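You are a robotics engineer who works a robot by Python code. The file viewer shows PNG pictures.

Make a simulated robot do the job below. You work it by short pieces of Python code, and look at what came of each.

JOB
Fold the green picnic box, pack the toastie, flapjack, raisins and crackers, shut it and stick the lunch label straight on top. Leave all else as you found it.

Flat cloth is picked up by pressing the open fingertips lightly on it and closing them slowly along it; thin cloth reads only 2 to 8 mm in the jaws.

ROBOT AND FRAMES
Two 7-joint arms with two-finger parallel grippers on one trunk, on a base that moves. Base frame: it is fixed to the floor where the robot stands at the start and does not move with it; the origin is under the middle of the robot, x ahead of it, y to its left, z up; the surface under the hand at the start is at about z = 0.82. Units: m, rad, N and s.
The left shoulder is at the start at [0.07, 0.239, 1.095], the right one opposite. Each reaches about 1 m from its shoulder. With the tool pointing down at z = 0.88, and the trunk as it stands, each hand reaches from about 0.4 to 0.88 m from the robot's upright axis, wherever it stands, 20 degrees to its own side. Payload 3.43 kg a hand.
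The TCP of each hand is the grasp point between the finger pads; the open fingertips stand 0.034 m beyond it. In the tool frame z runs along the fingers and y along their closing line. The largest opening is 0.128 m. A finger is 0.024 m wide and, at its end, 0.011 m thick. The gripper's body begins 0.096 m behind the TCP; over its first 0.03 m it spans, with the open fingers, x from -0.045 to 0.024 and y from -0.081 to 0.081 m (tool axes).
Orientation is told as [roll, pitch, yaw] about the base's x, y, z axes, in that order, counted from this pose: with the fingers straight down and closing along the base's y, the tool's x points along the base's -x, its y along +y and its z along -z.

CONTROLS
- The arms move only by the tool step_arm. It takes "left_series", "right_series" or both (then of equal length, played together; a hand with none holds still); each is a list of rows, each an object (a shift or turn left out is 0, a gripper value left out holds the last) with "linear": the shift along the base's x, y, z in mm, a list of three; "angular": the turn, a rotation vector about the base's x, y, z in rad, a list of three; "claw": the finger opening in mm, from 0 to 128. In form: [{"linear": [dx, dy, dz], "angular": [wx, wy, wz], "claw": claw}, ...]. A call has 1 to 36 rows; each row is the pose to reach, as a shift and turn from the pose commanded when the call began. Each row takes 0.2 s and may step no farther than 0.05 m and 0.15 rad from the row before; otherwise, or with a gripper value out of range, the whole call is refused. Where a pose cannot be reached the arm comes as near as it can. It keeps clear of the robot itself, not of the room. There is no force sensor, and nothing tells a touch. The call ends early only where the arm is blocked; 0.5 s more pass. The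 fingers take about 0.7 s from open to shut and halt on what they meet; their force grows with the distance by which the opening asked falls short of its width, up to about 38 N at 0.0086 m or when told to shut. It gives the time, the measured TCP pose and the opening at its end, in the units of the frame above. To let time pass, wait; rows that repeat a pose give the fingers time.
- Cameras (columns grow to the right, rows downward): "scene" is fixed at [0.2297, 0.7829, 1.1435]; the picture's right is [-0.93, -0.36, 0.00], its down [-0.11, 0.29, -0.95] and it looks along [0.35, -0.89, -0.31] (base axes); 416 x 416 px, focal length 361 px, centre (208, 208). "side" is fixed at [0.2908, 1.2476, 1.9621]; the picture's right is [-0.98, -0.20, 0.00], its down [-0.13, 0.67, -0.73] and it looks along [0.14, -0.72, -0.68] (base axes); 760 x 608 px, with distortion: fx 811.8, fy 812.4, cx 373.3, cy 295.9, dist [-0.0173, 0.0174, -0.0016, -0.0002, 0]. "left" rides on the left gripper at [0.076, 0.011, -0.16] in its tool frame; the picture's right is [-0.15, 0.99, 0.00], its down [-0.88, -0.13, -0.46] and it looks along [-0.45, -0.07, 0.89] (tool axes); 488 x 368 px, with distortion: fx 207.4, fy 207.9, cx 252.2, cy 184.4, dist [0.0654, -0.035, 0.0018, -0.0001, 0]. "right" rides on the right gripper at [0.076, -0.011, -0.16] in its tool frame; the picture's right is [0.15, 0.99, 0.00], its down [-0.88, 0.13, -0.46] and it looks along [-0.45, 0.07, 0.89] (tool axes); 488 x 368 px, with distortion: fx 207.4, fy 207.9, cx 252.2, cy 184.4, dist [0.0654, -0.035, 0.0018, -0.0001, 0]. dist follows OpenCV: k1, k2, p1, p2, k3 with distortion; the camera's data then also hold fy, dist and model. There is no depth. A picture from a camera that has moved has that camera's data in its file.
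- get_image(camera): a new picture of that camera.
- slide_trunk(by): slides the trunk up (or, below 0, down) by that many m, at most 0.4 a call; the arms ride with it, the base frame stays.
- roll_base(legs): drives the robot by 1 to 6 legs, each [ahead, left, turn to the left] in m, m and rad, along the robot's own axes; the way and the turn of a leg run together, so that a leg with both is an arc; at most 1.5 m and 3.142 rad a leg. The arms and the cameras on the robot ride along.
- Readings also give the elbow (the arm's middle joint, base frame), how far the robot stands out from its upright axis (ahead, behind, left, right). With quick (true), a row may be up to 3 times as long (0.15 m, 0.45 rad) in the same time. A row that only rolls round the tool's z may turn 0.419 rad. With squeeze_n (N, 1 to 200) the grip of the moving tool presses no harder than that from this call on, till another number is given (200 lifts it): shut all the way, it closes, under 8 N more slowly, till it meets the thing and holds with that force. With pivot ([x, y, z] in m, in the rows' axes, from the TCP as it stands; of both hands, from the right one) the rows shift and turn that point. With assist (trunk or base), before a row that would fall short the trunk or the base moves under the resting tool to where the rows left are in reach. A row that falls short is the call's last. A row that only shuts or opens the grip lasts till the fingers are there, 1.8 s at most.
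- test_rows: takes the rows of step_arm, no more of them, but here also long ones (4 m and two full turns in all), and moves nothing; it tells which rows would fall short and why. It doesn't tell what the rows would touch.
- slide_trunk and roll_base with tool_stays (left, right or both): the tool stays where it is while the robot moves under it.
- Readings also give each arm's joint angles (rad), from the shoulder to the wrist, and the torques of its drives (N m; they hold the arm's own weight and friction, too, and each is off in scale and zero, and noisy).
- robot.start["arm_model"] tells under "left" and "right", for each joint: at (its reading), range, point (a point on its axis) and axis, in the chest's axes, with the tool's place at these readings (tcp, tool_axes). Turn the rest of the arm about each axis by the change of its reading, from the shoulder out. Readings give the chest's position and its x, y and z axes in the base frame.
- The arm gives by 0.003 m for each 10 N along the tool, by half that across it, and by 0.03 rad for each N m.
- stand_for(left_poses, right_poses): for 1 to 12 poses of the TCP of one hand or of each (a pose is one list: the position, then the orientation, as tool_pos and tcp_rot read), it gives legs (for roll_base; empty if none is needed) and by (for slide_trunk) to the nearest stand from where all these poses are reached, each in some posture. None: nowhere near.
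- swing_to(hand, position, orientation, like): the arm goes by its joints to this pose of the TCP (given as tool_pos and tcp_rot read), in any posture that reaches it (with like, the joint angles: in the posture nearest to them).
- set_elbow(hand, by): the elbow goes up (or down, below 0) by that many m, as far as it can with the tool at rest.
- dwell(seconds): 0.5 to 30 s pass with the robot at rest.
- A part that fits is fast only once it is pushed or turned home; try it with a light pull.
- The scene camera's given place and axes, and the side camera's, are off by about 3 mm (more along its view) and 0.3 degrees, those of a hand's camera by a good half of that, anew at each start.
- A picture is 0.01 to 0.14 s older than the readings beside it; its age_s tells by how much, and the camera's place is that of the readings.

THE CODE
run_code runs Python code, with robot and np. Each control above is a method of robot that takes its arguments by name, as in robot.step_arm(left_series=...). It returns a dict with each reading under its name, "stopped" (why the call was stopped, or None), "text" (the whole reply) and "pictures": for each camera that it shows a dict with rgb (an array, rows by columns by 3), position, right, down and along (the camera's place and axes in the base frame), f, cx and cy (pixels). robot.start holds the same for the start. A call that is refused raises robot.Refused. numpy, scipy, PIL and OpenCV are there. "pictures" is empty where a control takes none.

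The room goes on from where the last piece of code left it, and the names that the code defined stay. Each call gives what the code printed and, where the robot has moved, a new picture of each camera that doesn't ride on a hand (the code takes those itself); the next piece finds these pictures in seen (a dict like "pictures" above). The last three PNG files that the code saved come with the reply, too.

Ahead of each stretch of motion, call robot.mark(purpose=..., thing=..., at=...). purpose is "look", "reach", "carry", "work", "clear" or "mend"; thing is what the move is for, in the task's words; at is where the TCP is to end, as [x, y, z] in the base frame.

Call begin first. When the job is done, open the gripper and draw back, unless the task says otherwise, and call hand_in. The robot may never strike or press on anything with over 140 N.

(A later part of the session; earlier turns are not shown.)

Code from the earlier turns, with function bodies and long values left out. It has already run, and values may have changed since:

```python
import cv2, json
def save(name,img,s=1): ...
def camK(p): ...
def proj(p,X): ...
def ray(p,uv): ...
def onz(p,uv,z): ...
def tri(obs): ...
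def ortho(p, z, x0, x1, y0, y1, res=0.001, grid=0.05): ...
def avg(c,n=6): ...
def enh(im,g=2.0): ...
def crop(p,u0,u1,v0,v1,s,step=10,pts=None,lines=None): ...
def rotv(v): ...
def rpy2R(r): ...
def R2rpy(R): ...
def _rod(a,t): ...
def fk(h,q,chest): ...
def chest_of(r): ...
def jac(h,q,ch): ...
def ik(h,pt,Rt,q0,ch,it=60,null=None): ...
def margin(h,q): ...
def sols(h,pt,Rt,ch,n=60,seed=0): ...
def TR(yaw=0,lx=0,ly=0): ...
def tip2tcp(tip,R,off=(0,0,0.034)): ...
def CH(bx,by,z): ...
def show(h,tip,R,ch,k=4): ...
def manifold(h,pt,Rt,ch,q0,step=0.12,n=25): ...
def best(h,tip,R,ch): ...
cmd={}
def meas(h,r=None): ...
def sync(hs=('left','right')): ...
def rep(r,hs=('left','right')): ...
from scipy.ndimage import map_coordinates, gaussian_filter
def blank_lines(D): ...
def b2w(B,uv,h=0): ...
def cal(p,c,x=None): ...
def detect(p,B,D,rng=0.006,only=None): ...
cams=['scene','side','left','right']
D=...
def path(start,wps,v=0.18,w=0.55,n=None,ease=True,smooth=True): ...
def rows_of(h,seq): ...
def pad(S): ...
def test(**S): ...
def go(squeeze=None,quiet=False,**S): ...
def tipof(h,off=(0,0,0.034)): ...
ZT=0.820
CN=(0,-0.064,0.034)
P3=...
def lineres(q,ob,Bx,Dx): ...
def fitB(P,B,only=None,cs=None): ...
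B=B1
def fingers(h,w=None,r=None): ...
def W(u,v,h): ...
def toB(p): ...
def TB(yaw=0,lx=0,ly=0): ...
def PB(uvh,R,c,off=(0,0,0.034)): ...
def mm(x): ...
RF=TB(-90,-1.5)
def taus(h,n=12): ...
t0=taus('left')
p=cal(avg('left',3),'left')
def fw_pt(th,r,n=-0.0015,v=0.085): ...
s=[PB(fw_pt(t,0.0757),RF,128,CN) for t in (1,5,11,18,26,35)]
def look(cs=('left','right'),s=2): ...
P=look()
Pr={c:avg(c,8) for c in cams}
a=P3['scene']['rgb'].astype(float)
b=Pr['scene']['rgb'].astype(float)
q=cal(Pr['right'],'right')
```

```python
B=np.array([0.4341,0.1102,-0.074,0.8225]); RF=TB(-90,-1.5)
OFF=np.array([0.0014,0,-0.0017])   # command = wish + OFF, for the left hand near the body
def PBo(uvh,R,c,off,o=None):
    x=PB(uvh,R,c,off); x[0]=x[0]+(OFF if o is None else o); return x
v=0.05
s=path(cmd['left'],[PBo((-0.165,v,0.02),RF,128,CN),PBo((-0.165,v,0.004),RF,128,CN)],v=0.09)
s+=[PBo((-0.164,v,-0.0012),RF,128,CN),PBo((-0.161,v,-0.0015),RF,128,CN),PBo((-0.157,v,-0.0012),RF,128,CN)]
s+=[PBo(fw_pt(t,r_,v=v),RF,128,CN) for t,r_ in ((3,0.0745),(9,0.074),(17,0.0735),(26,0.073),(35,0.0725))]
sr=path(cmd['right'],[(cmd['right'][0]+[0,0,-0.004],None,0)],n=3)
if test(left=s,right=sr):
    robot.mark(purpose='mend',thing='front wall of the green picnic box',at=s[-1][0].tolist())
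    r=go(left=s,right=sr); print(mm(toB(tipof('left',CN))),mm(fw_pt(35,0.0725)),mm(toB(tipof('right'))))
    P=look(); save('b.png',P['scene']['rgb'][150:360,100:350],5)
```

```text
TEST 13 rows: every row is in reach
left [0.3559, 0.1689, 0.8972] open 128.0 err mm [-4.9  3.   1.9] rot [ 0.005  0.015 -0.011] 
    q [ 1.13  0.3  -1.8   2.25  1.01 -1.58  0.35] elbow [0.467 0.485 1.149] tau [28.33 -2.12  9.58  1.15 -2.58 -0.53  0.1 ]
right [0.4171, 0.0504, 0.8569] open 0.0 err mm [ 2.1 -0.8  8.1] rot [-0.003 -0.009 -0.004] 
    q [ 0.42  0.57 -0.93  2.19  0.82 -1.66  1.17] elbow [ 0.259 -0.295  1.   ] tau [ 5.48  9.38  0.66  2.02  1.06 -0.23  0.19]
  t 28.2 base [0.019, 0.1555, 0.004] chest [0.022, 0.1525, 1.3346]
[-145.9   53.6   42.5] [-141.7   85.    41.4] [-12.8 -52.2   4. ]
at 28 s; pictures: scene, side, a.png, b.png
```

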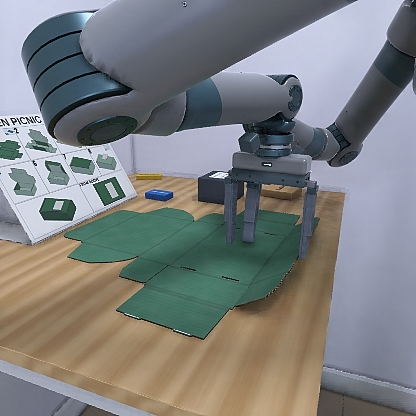

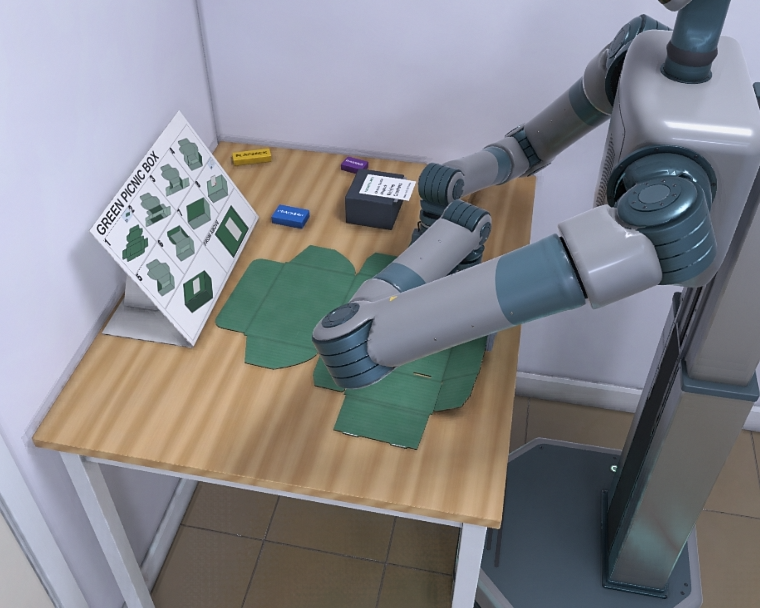

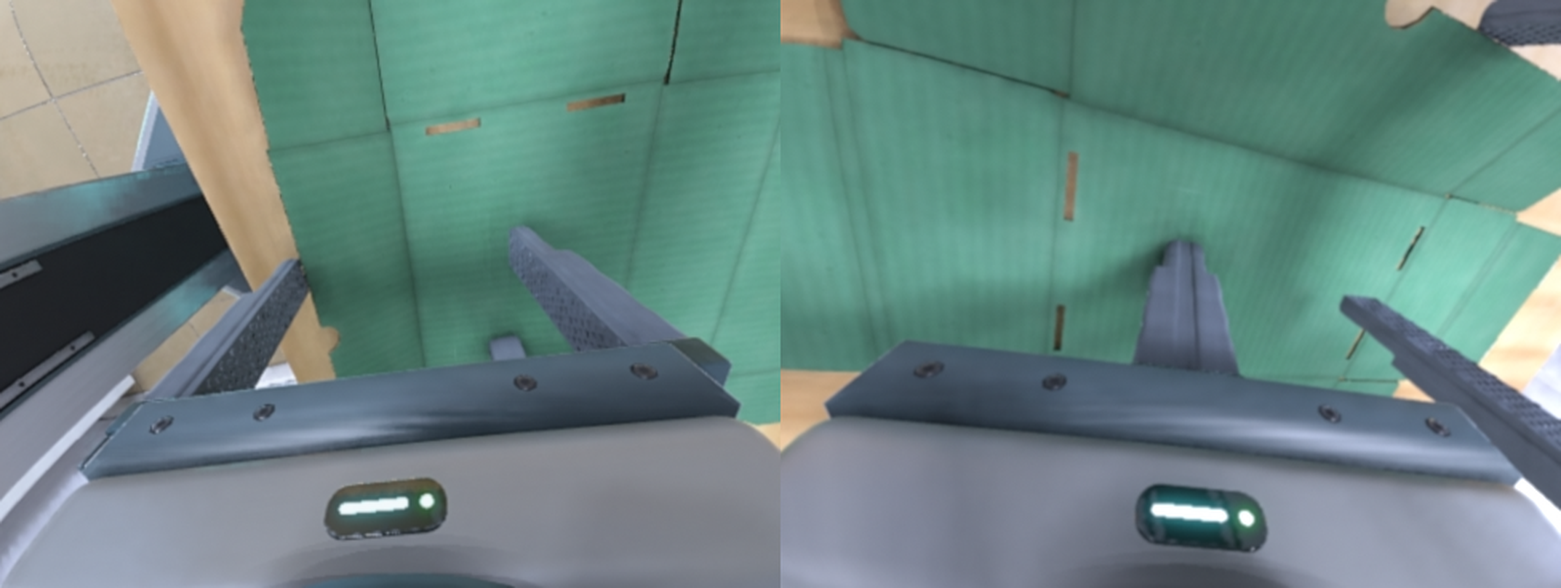

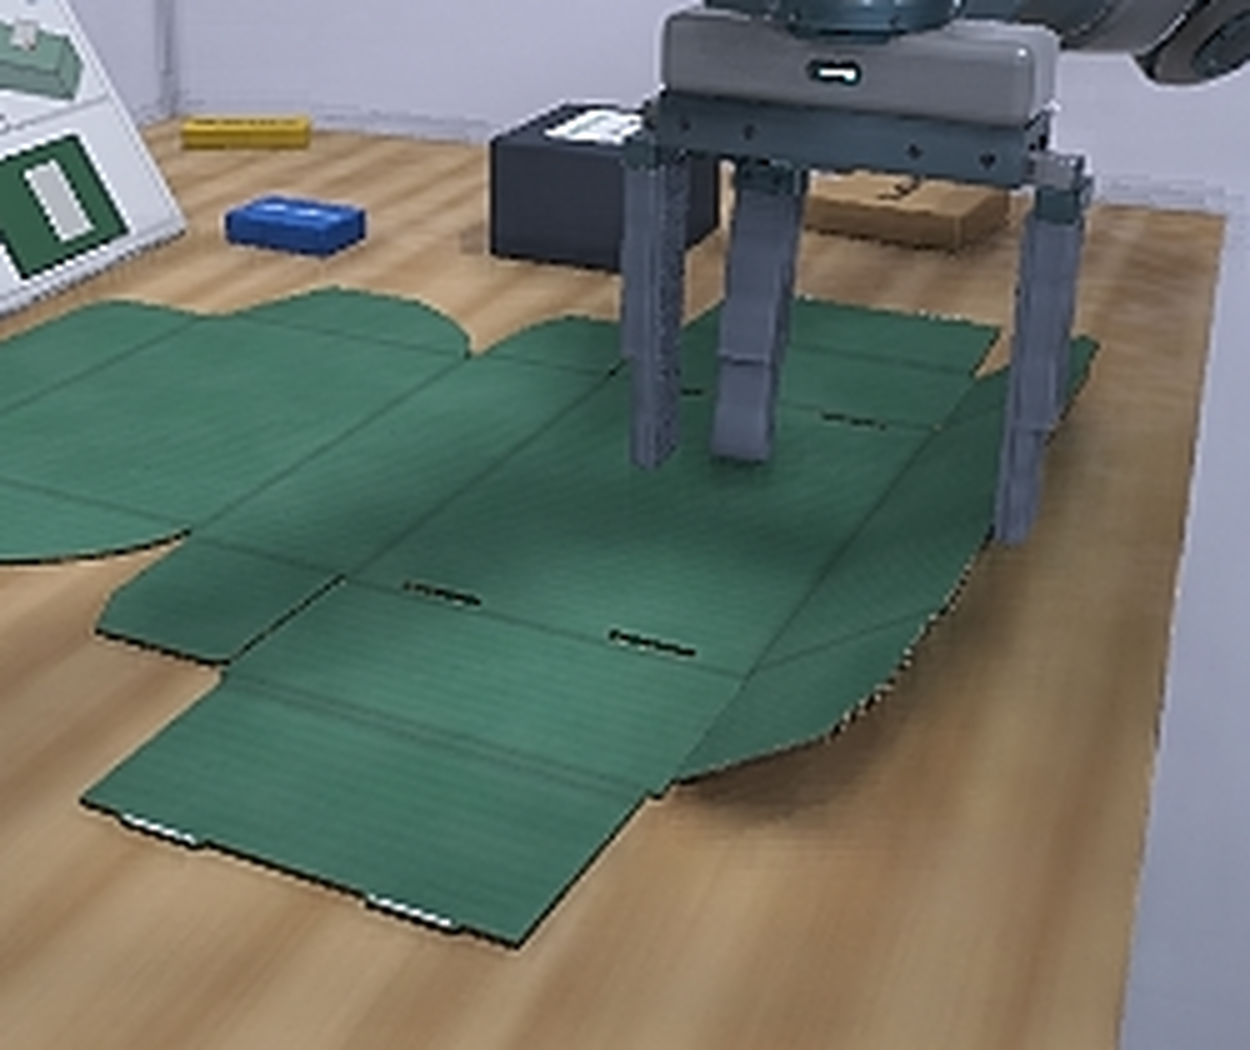

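```python
def idx(kind):
    L=blank_lines(D);o=[]
    for k,(t,a_,b_) in enumerate(L):
        m=(np.array(a_)+b_)/2
        part='front' if m[0]<-0.085 else 'back' if m[0]>0.085 else 'L' if m[1]>0.13 else 'R' if m[1]<-0.13 else 'base'
        if part in kind: o.append(k)
    return o
Pr={c:avg(c,4) for c in cams}
B=fitB(Pr,B+[0,0,-0.015,0],only=idx(['back','L','R','base']))
def panels():
    a,b=D['a'],D['b'];fw,bw,lid,tk,eh,et,lh,lt,r1,r2,it,tw=[D[k] for k in 'fw bw lid tuck eh et lh lt r1 r2 it tw'.split()]
    Pn={'base':(None,None,None,[(-a,-b),(a,-b),(a,b),(-a,b)]),
     'front':('base',(-a,0),(0,1),[(-a,-eh),(-a,eh),(-fw,eh),(-fw,-eh)]),
     'back':('base',(a,0),(0,-1),[(a,-eh),(a,eh),(bw,eh),(bw,-eh)]),
     'lid':('back',(bw,0),(0,-1),[(bw,-lh),(bw,lh),(lid,lh),(lid,-lh)]),
     'tuck':('lid',(lid,0),(0,-1),[(lid,-tw),(lid,tw),(tk-.016,tw),(tk-.005,tw-.005),(tk,tw-.016),(tk,-tw+.016),(tk-.005,-tw+.005),(tk-.016,-tw)])}
    for s,n in ((1,'L'),(-1,'R')):
        Pn['ef'+n]=('front',(0,s*eh),(s,0),[(-a-.004,s*eh),(-a-.002,s*(et-.003)),(-a-.005,s*et),(-.1415,s*et),(-.154,s*.176),(-.157,s*eh)])
        Pn['eb'+n]=('back',(0,s*eh),(s,0),[(a+.004,s*eh),(a+.002,s*(et-.003)),(a+.005,s*et),(.1415,s*et),(.154,s*.176),(.157,s*eh)])
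        Pn['out'+n]=('base',(0,s*b),(s,0),[(-a,s*b),(a,s*b),(a,s*r1),(-a,s*r1)])
        Pn['rol'+n]=('out'+n,(0,s*r1),(s,0),[(-.079,s*r1),(.079,s*r1),(.079,s*r2),(-.079,s*r2)])
        Pn['inn'+n]=('rol'+n,(0,s*r2),(s,0),[(-.079,s*r2),(.079,s*r2),(.076,s*it),(-.076,s*it)])
        Pn['fl'+n]=('lid',(0,s*lh),(s,0),[(.163,s*lh),(.168,s*.131),(.182,s*.150),(.203,s*.168),(.23,s*lt),(.288,s*lt),(.312,s*lh)])
    return Pn
def frames(A):
    Pn=panels();T={'base':(np.eye(3),np.zeros(3))}
    for k,(par,p0,ax,_) in Pn.items():
        if par is None: continue
        R=rotv(np.array([*ax,0.])*np.radians(A.get(k,0)));p=np.array([*p0,0.001]);Rp,tp=T[par];T[k]=(Rp@R,Rp@(p-R@p)+tp)
    return T
def ppt(A,k,u,v,n=0.001):
    R,t=frames(A)[k]; return R@np.array([u,v,n])+t
def model(A,only=None,Bx=None):
    T=frames(A);out=[];Bx=B if Bx is None else Bx
    for k,(par,p0,ax,poly) in panels().items():
        if only and k not in only: continue
        X=np.array([T[k][0]@np.array([*q,0.001])+T[k][1] for q in poly+poly[:1]])
        Y=b2w(Bx,X[:,:2]);Y[:,2]=ZT+X[:,2];out.append(Y)
    return out
A={'front':34}
save('a.png',crop(cal(Pr['scene'],'scene'),50,350,180,360,5,0,lines=model(A)))
save('b.png',crop(cal(Pr['left'],'left'),0,488,0,260,3,0,lines=model(A)))
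print(mm(toB(tipof('left',CN))),mm(toB(cmd['left'][0]-OFF+cmd['left'][1]@np.array(CN))))
```

```text
B [0.436, 0.1103, -0.0876, 0.8225] n 91 rms 0.56
[-148.5   51.3   42.5] [-144.3   47.8   41.4]
at 28 s; pictures: a.png, b.png
```

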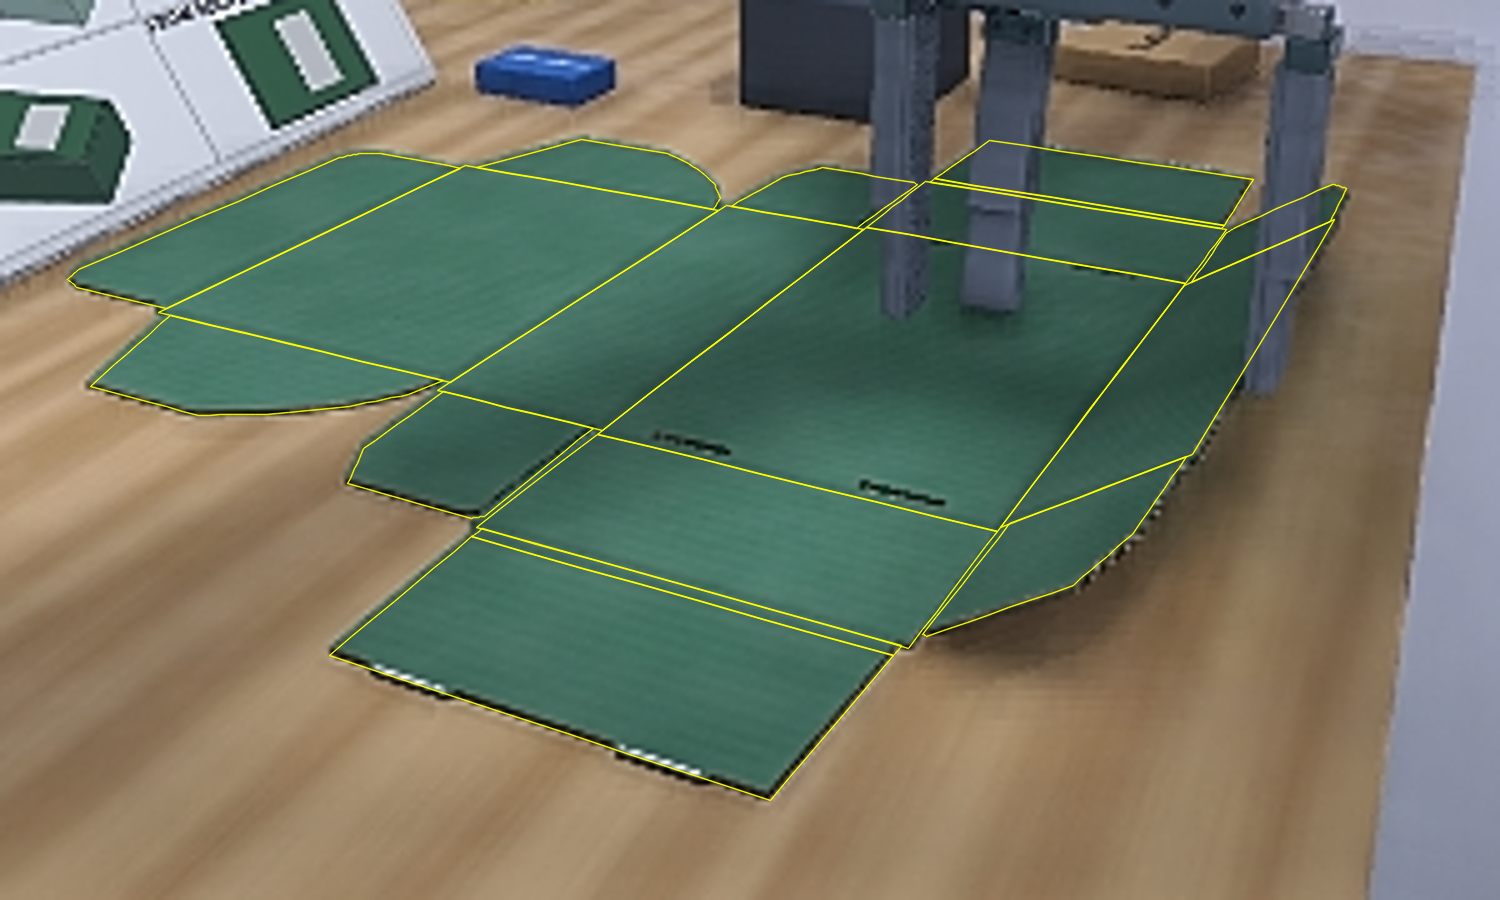

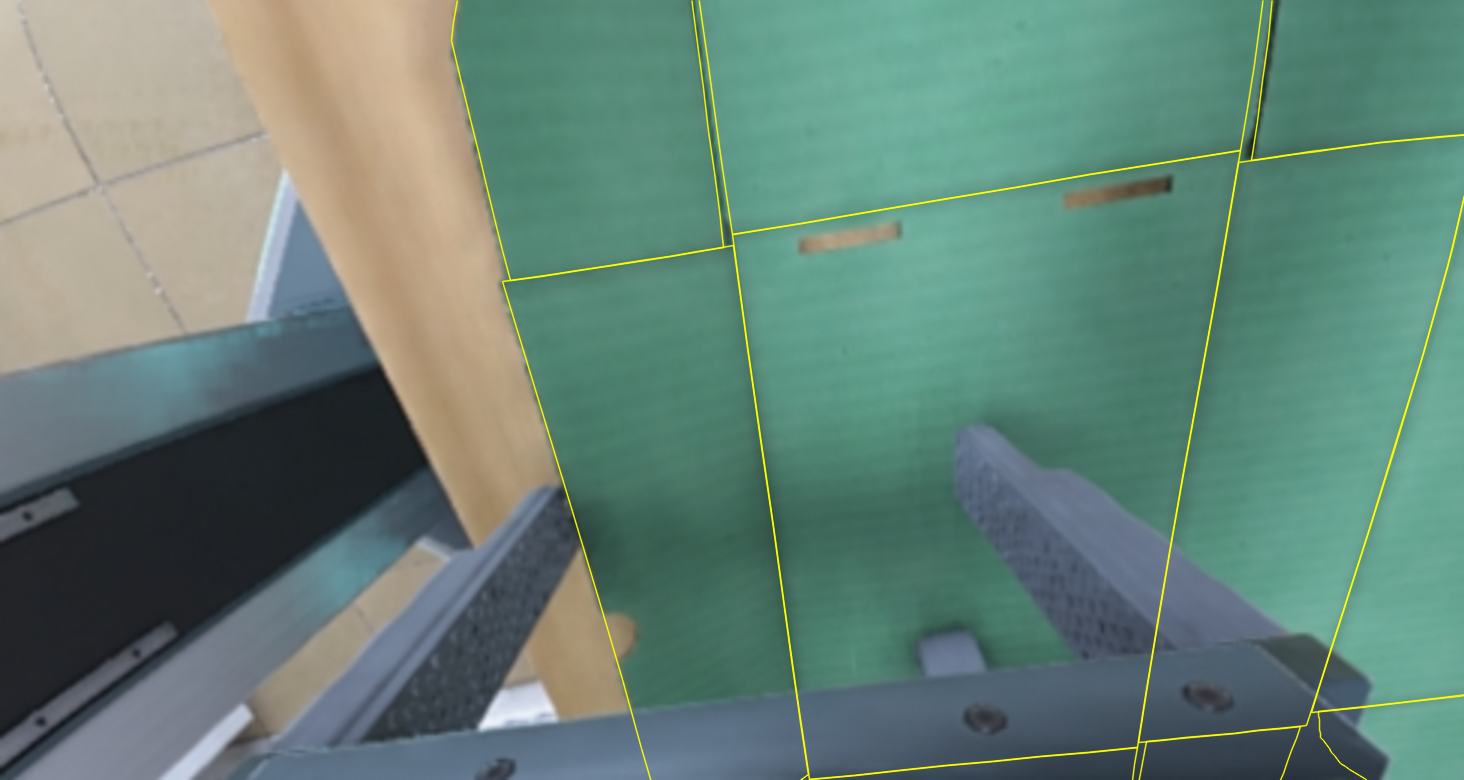

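```python
RF=TB(-90,-1.5);v=0.049
s=[PBo(fw_pt(t,r_,v=v),RF,128,CN) for t,r_ in ((40,0.0748),(50,0.0748),(61,0.0748),(72,0.0748),(83,0.0748),(94,0.075),(104,0.075),(111,0.075),(114,0.075))]
s+=path(s[-1],[PBo((-0.058,v,0.083),RF,128,CN),PBo((-0.075,v,0.095),RF,128,CN)],n=3)
if test(left=s):
    robot.mark(purpose='work',thing='front wall of the green picnic box',at=s[-1][0].tolist())
    r=go(left=s); print(mm(toB(tipof('left',CN))),mm(toB(tipof('right'))))
    P=look(); A={'front':90}; save('b.png',crop(P['scene'],100,350,150,360,5,0,lines=model(A)))
```

```text
TEST 12 rows: every row is in reach
left [0.4278, 0.1608, 0.9508] open 128.0 err mm [-2.   0.6  1.8] rot [ 0.002 -0.001 -0.001] 
    q [ 1.27  0.32 -1.69  2.16  1.18 -1.56  0.21] elbow [0.487 0.494 1.209] tau [26.54 -3.26  7.28  0.81  0.05 -0.74 -0.07]
right [0.4172, 0.0504, 0.8569] open 0.0 err mm [ 2.2 -0.8  8.1] rot [-0.001 -0.006 -0.   ] 
    q [ 0.42  0.57 -0.93  2.2   0.82 -1.66  1.17] elbow [ 0.254 -0.296  0.998] tau [ 5.94  9.43  1.5   1.8   0.66 -0.53  0.34]
  t 31.1 base [0.019, 0.1555, 0.004] chest [0.0241, 0.1514, 1.3313]
[-75.7  49.7  95.1] [-14.1 -52.6   4.1]
at 31 s; pictures: scene, side, a.png, b.png
```

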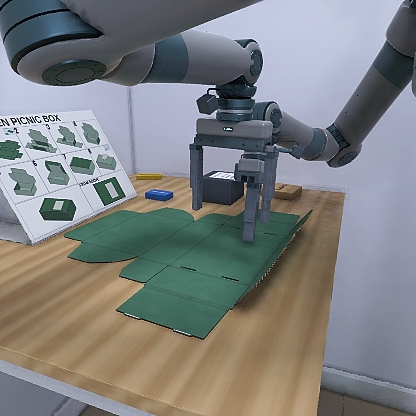

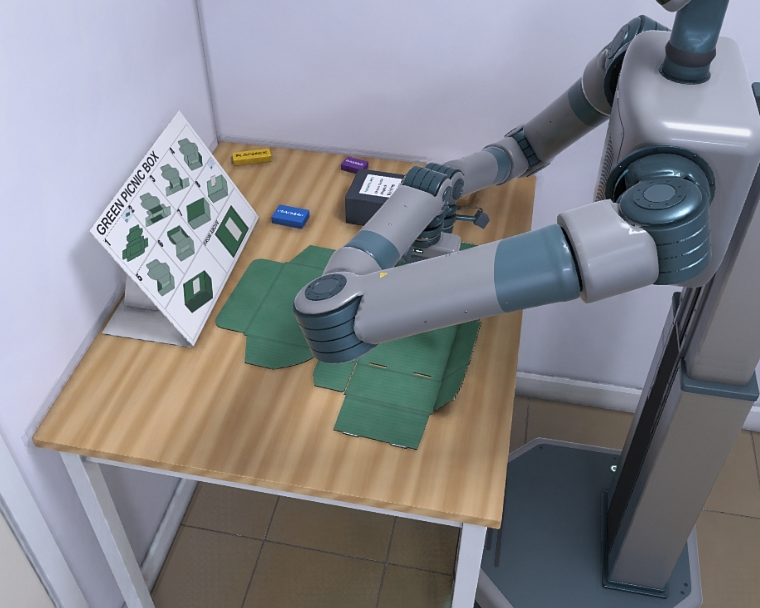

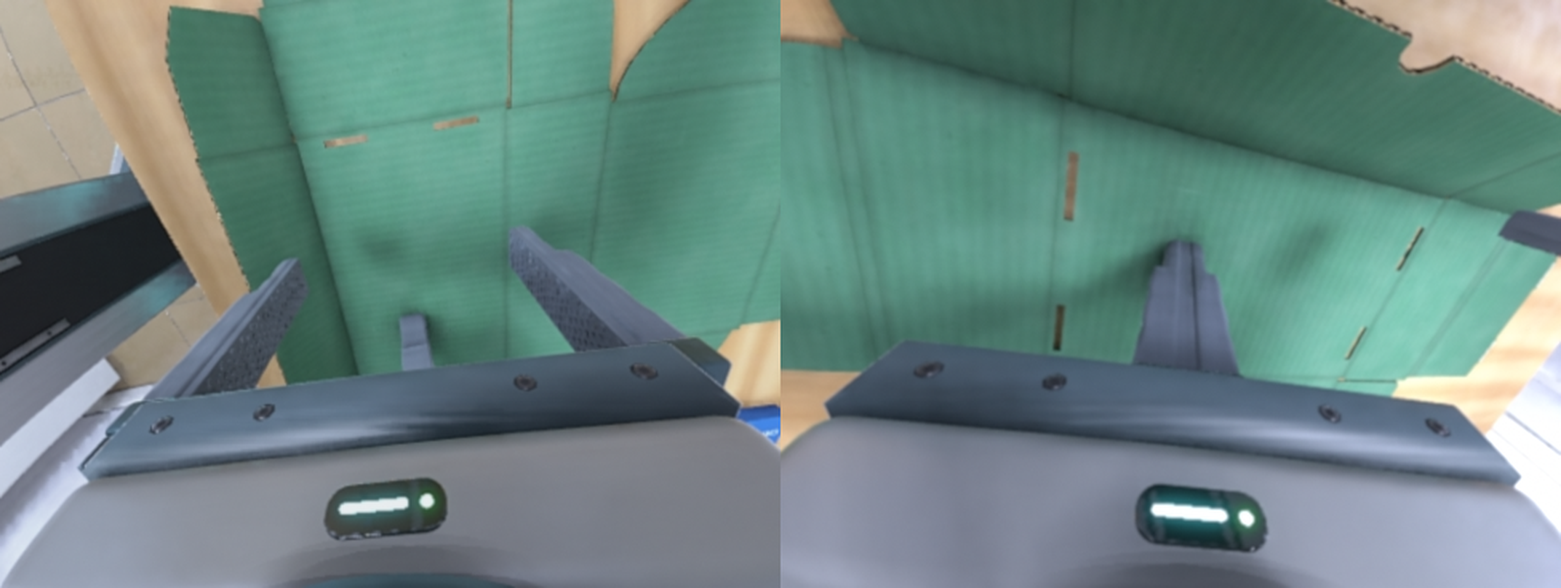

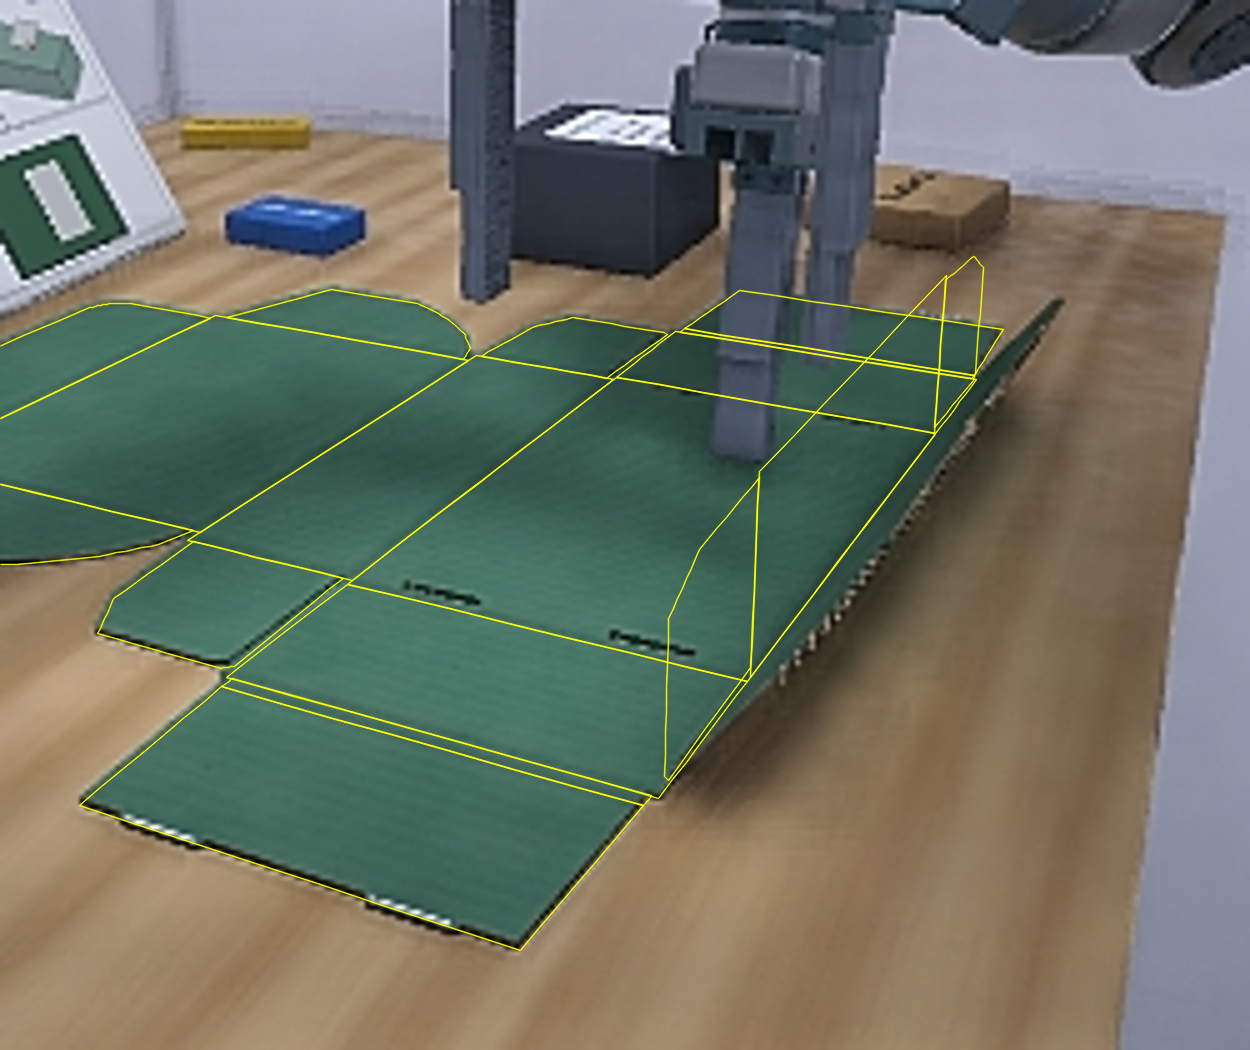

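```python
def gradim(p,sig=0.8):
    im=np.log(p['rgb'].astype(float)+15)
    return [np.stack([gaussian_filter(im[...,k],sig,order=o) for k in range(3)],-1) for o in ((0,1),(1,0))]
def escore(p,G,polys):
    tot=0
    X=[];Y=[]
    for L in polys:
        for a_,b_ in zip(L[:-1],L[1:]):
            n=max(1,int(np.linalg.norm(b_-a_)/0.004)); t=(np.arange(n)+.5)[:,None]/n
            X.append(a_+t*(b_-a_));Y.append(a_+(t+0.1/n)*(b_-a_))
    u=proj(p,np.concatenate(X));d=proj(p,np.concatenate(Y))-u;d/=np.linalg.norm(d,axis=1)[:,None]+1e-12
    Hh,Ww=p['rgb'].shape[:2];ok=(u[:,0]>1)&(u[:,1]>1)&(u[:,0]<Ww-2)&(u[:,1]<Hh-2)
    if not ok.any(): return 0
    u=u[ok].astype(np.float32);d=d[ok]
    gx,gy=[cv2.remap(g.astype(np.float32),u[:,0:1],u[:,1:2],cv2.INTER_LINEAR)[:,0] for g in G]
    gn=np.linalg.norm(gx*d[:,1:2]-gy*d[:,0:1],axis=1);gt=np.linalg.norm(gx*d[:,0:1]+gy*d[:,1:2],axis=1)
    return np.sqrt(np.clip(gn-gt,0,0.25)).sum()
def fitA(P,A,key,parts,lo,hi,cs=None,step=1.):
    Gs={c:[g.astype(np.float32) for g in gradim(P[c])] for c in (cs or P)};ts=np.arange(lo,hi+.01,step)
    S=np.array([[escore(P[c],Gs[c],model({**A,key:t},parts)) for c in Gs] for t in ts])
    b=float(ts[S.sum(1).argmax()]);print(key,b,{c:float(ts[S[:,i].argmax()]) for i,c in enumerate(Gs)});A[key]=b;return b
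A={};fitA(P,A,'front',['front','efL','efR'],30,100)
P=look();fitA(P,A,'front',['front','efL','efR'],30,100)
save('a.png',crop(P['left'],0,488,0,260,3,0,lines=model(A)))
```

```text
front 53.0 {'scene': 56.0, 'side': 83.0, 'left': 53.0, 'right': 90.0}
front 53.0 {'scene': 56.0, 'side': 83.0, 'left': 53.0, 'right': 90.0}
at 31 s; pictures: a.png
```

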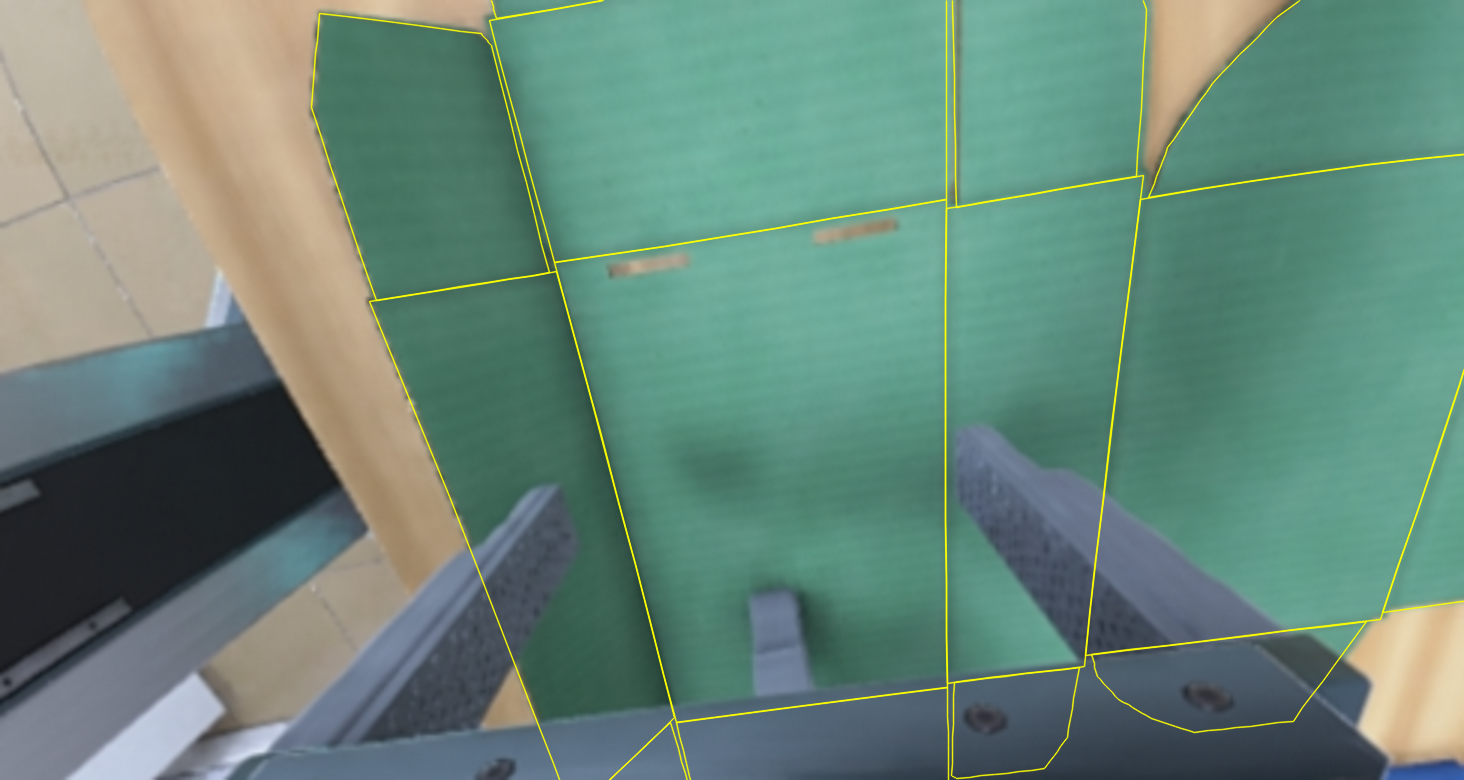

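```python
v=0.055
def fw_push(th,h,v=0.055): return (-D['a']-0.0012+(h-0.001)*np.tan(np.radians(th-90)),v,h)
s=path(cmd['left'],[PBo((-0.125,v,0.085),RF,128,CN),PBo((-0.138,v,0.065),RF,128,CN),PBo((-0.131,v,0.047),RF,128,CN),PBo((-0.108,v,0.056),RF,128,CN),PBo((-0.083,v,0.058),RF,128,CN),PBo(fw_push(115,0.052),RF,128,CN)],v=0.08)
if test(left=s):
    robot.mark(purpose='work',thing='front wall of the green picnic box',at=s[-1][0].tolist())
    r=go(left=s); P=look(); fitA(P,A,'front',['front','efL','efR'],80,130,cs=['scene','left']); save('b.png',crop(P['scene'],100,350,150,360,4,0,lines=model(A)))
    s=path(cmd['left'],[PBo((-0.10,v,0.058),RF,128,CN)],v=0.08)
    robot.mark(purpose='clear',thing='front wall of the green picnic box',at=s[-1][0].tolist())
    r=go(left=s); P=look(); fitA(P,A,'front',['front','efL','efR'],60,130,cs=['scene','left']); save('c.png',crop(P['scene'],100,350,150,360,4,0,lines=model(A)))
```

```text
TEST 12 rows: every row is in reach
left [0.4446, 0.1642, 0.9079] open 128.0 err mm [-1.8 -0.6  1.9] rot [ 0.004  0.013 -0.003] 
    q [ 1.22  0.33 -1.74  2.06  1.13 -1.49  0.12] elbow [0.483 0.495 1.187] tau [26.56 -0.98  7.54  0.55 -1.23 -0.82 -0.04]
right [0.4171, 0.0504, 0.8569] open 0.0 err mm [ 2.1 -0.8  8.1] rot [-0.001 -0.008 -0.   ] 
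    q [ 0.42  0.57 -0.93  2.19  0.82 -1.66  1.16] elbow [ 0.257 -0.299  0.999] tau [ 5.63  9.09  0.78  1.03  0.64 -0.38  0.3 ]
  t 33.9 base [0.019, 0.1555, 0.004] chest [0.023, 0.1523, 1.3353]
front 116.0 {'scene': 114.0, 'left': 110.0}
left [0.405, 0.169, 0.915] open 128.0 err mm [-0.4  0.7  3. ] rot [ 0.003 -0.003 -0.002] 
    q [ 1.2   0.32 -1.76  2.18  1.08 -1.54  0.24] elbow [0.476 0.499 1.18 ] tau [24.05 -2.18  7.23  1.82  0.03 -0.78 -0.04]
right [0.4171, 0.0504, 0.8569] open 0.0 err mm [ 2.1 -0.8  8.1] rot [-0.001 -0.006 -0.   ] 
    q [ 0.42  0.57 -0.93  2.19  0.82 -1.66  1.16] elbow [ 0.257 -0.299  0.999] tau [ 5.56  9.21  1.11  0.73  0.79 -0.26  0.41]
  t 35.1 base [0.019, 0.1555, 0.004] chest [0.0232, 0.1522, 1.3353]
front 60.0 {'scene': 60.0, 'left': 79.0}
at 35 s; pictures: scene, side, b.png, a.png, c.png
```

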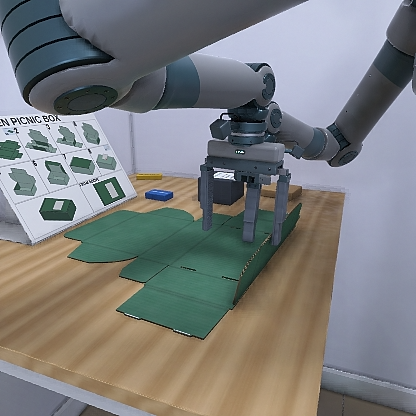

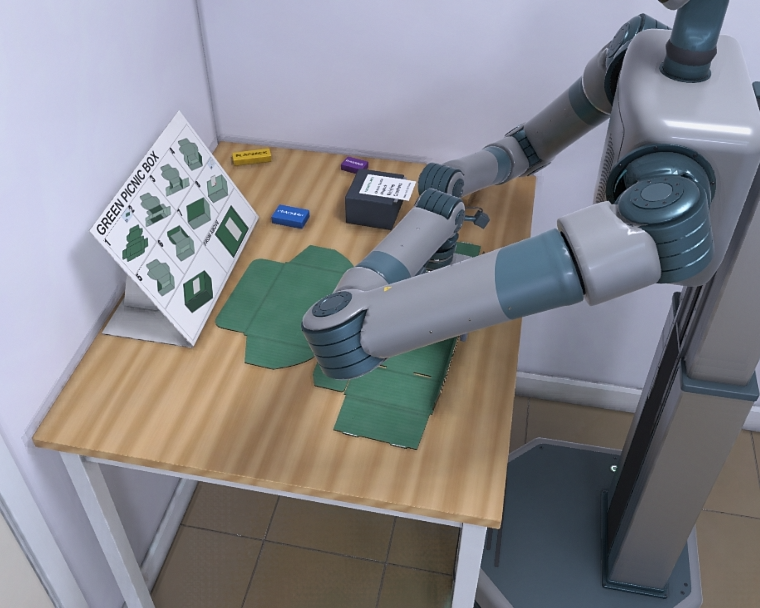

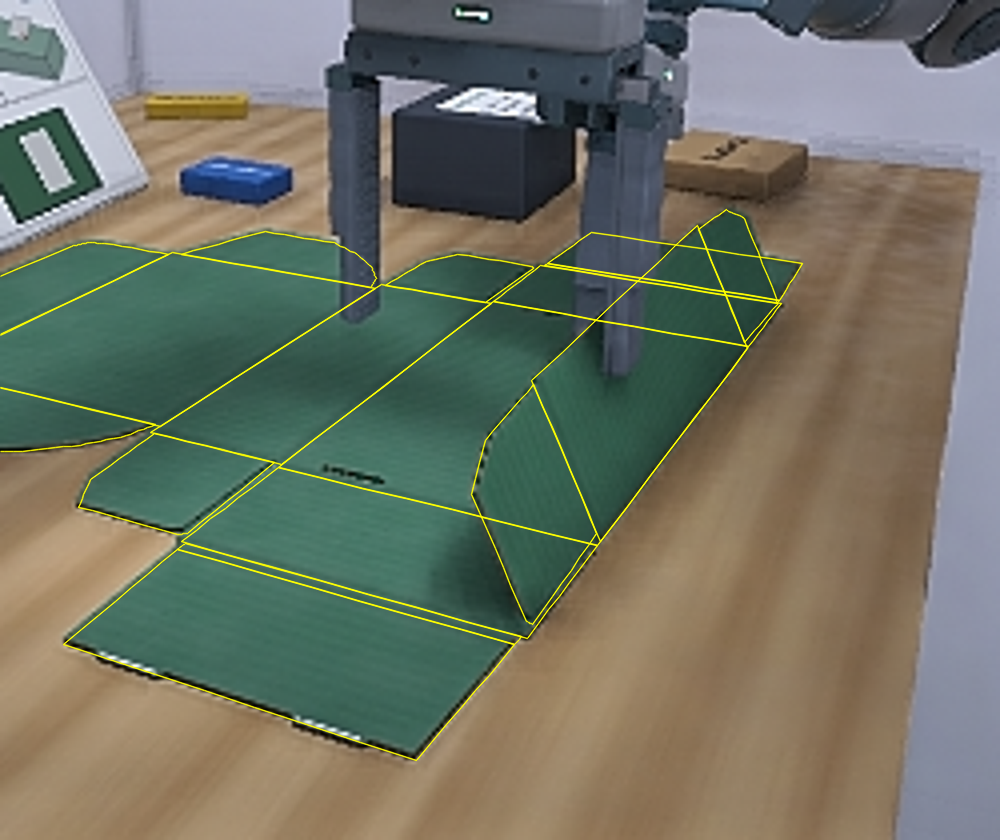

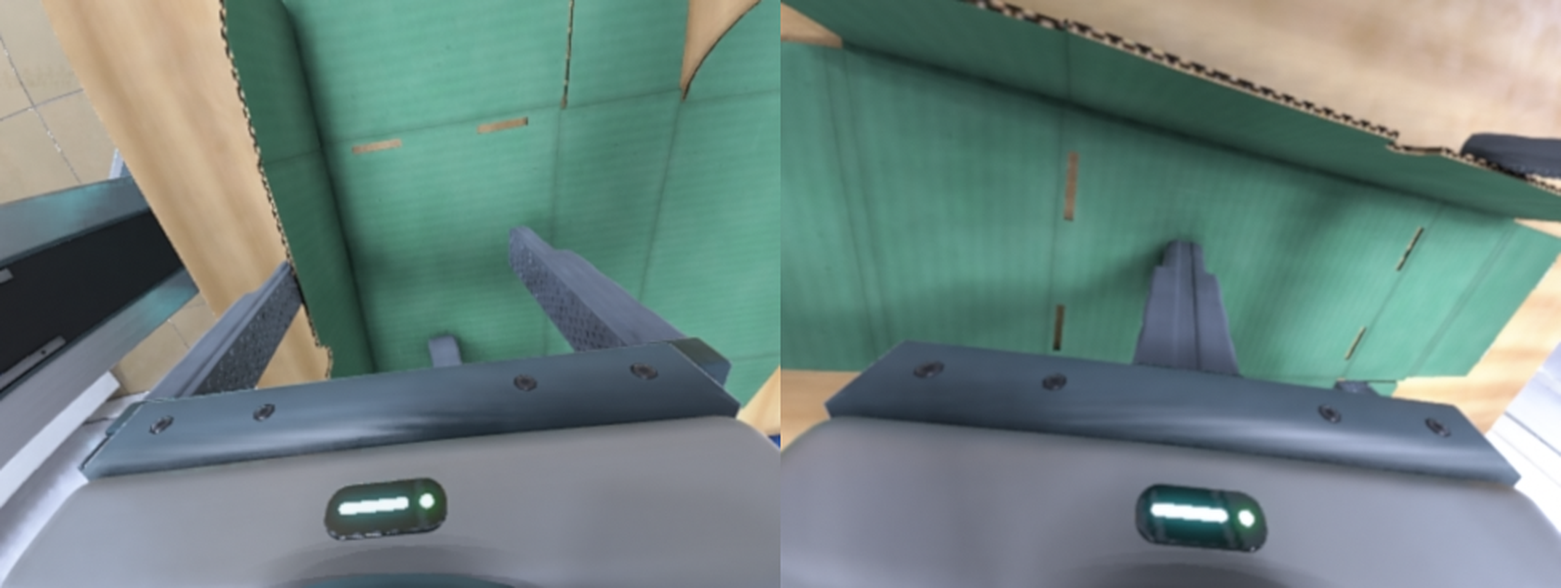

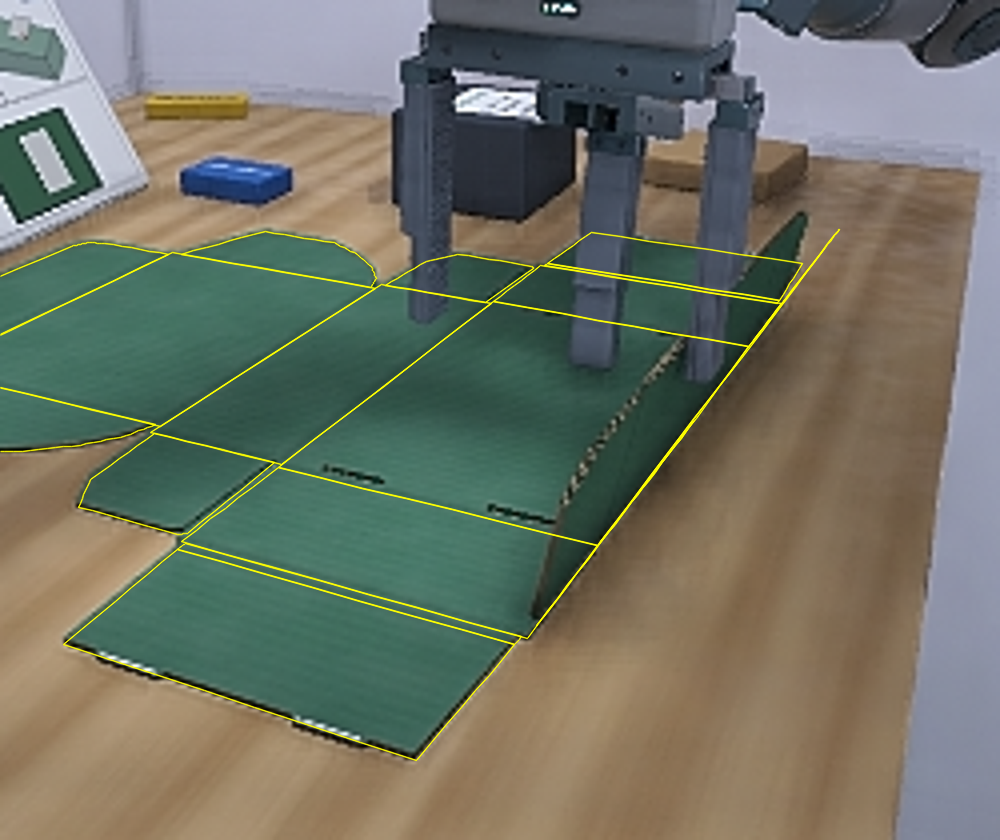

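```python
save('b.png',crop(P['left'],130,260,100,230,8,0,lines=fingers('left')))
s=path(cmd['left'],[PBo((-0.118,v,0.056),RF,128,CN)],v=0.08)
robot.mark(purpose='clear',thing='front wall of the green picnic box',at=s[-1][0].tolist())
r=go(left=s); P=look(); fitA(P,A,'front',['front','efL','efR'],64,100,cs=['scene','left']); save('c.png',crop(P['scene'],100,350,150,360,4,0,lines=model(A)))
```

```text
left [0.387, 0.1684, 0.9126] open 128.0 err mm [-0.5 -1.5  2.6] rot [ 0.002  0.    -0.002] 
    q [ 1.18  0.32 -1.77  2.22  1.06 -1.56  0.29] elbow [0.474 0.493 1.171] tau [23.21 -2.95  6.92  1.98  0.   -0.84 -0.09]
right [0.4171, 0.0504, 0.8569] open 0.0 err mm [ 2.1 -0.8  8.1] rot [-0.001 -0.006 -0.   ] 
    q [ 0.42  0.57 -0.93  2.19  0.82 -1.66  1.16] elbow [ 0.257 -0.299  0.999] tau [ 5.53  9.08  1.08  1.69  0.68 -0.53  0.3 ]
  t 36.1 base [0.019, 0.1555, 0.004] chest [0.0233, 0.1522, 1.3353]
front 65.0 {'scene': 66.0, 'left': 98.0}
at 36 s; pictures: scene, side, b.png, a.png, c.png
```

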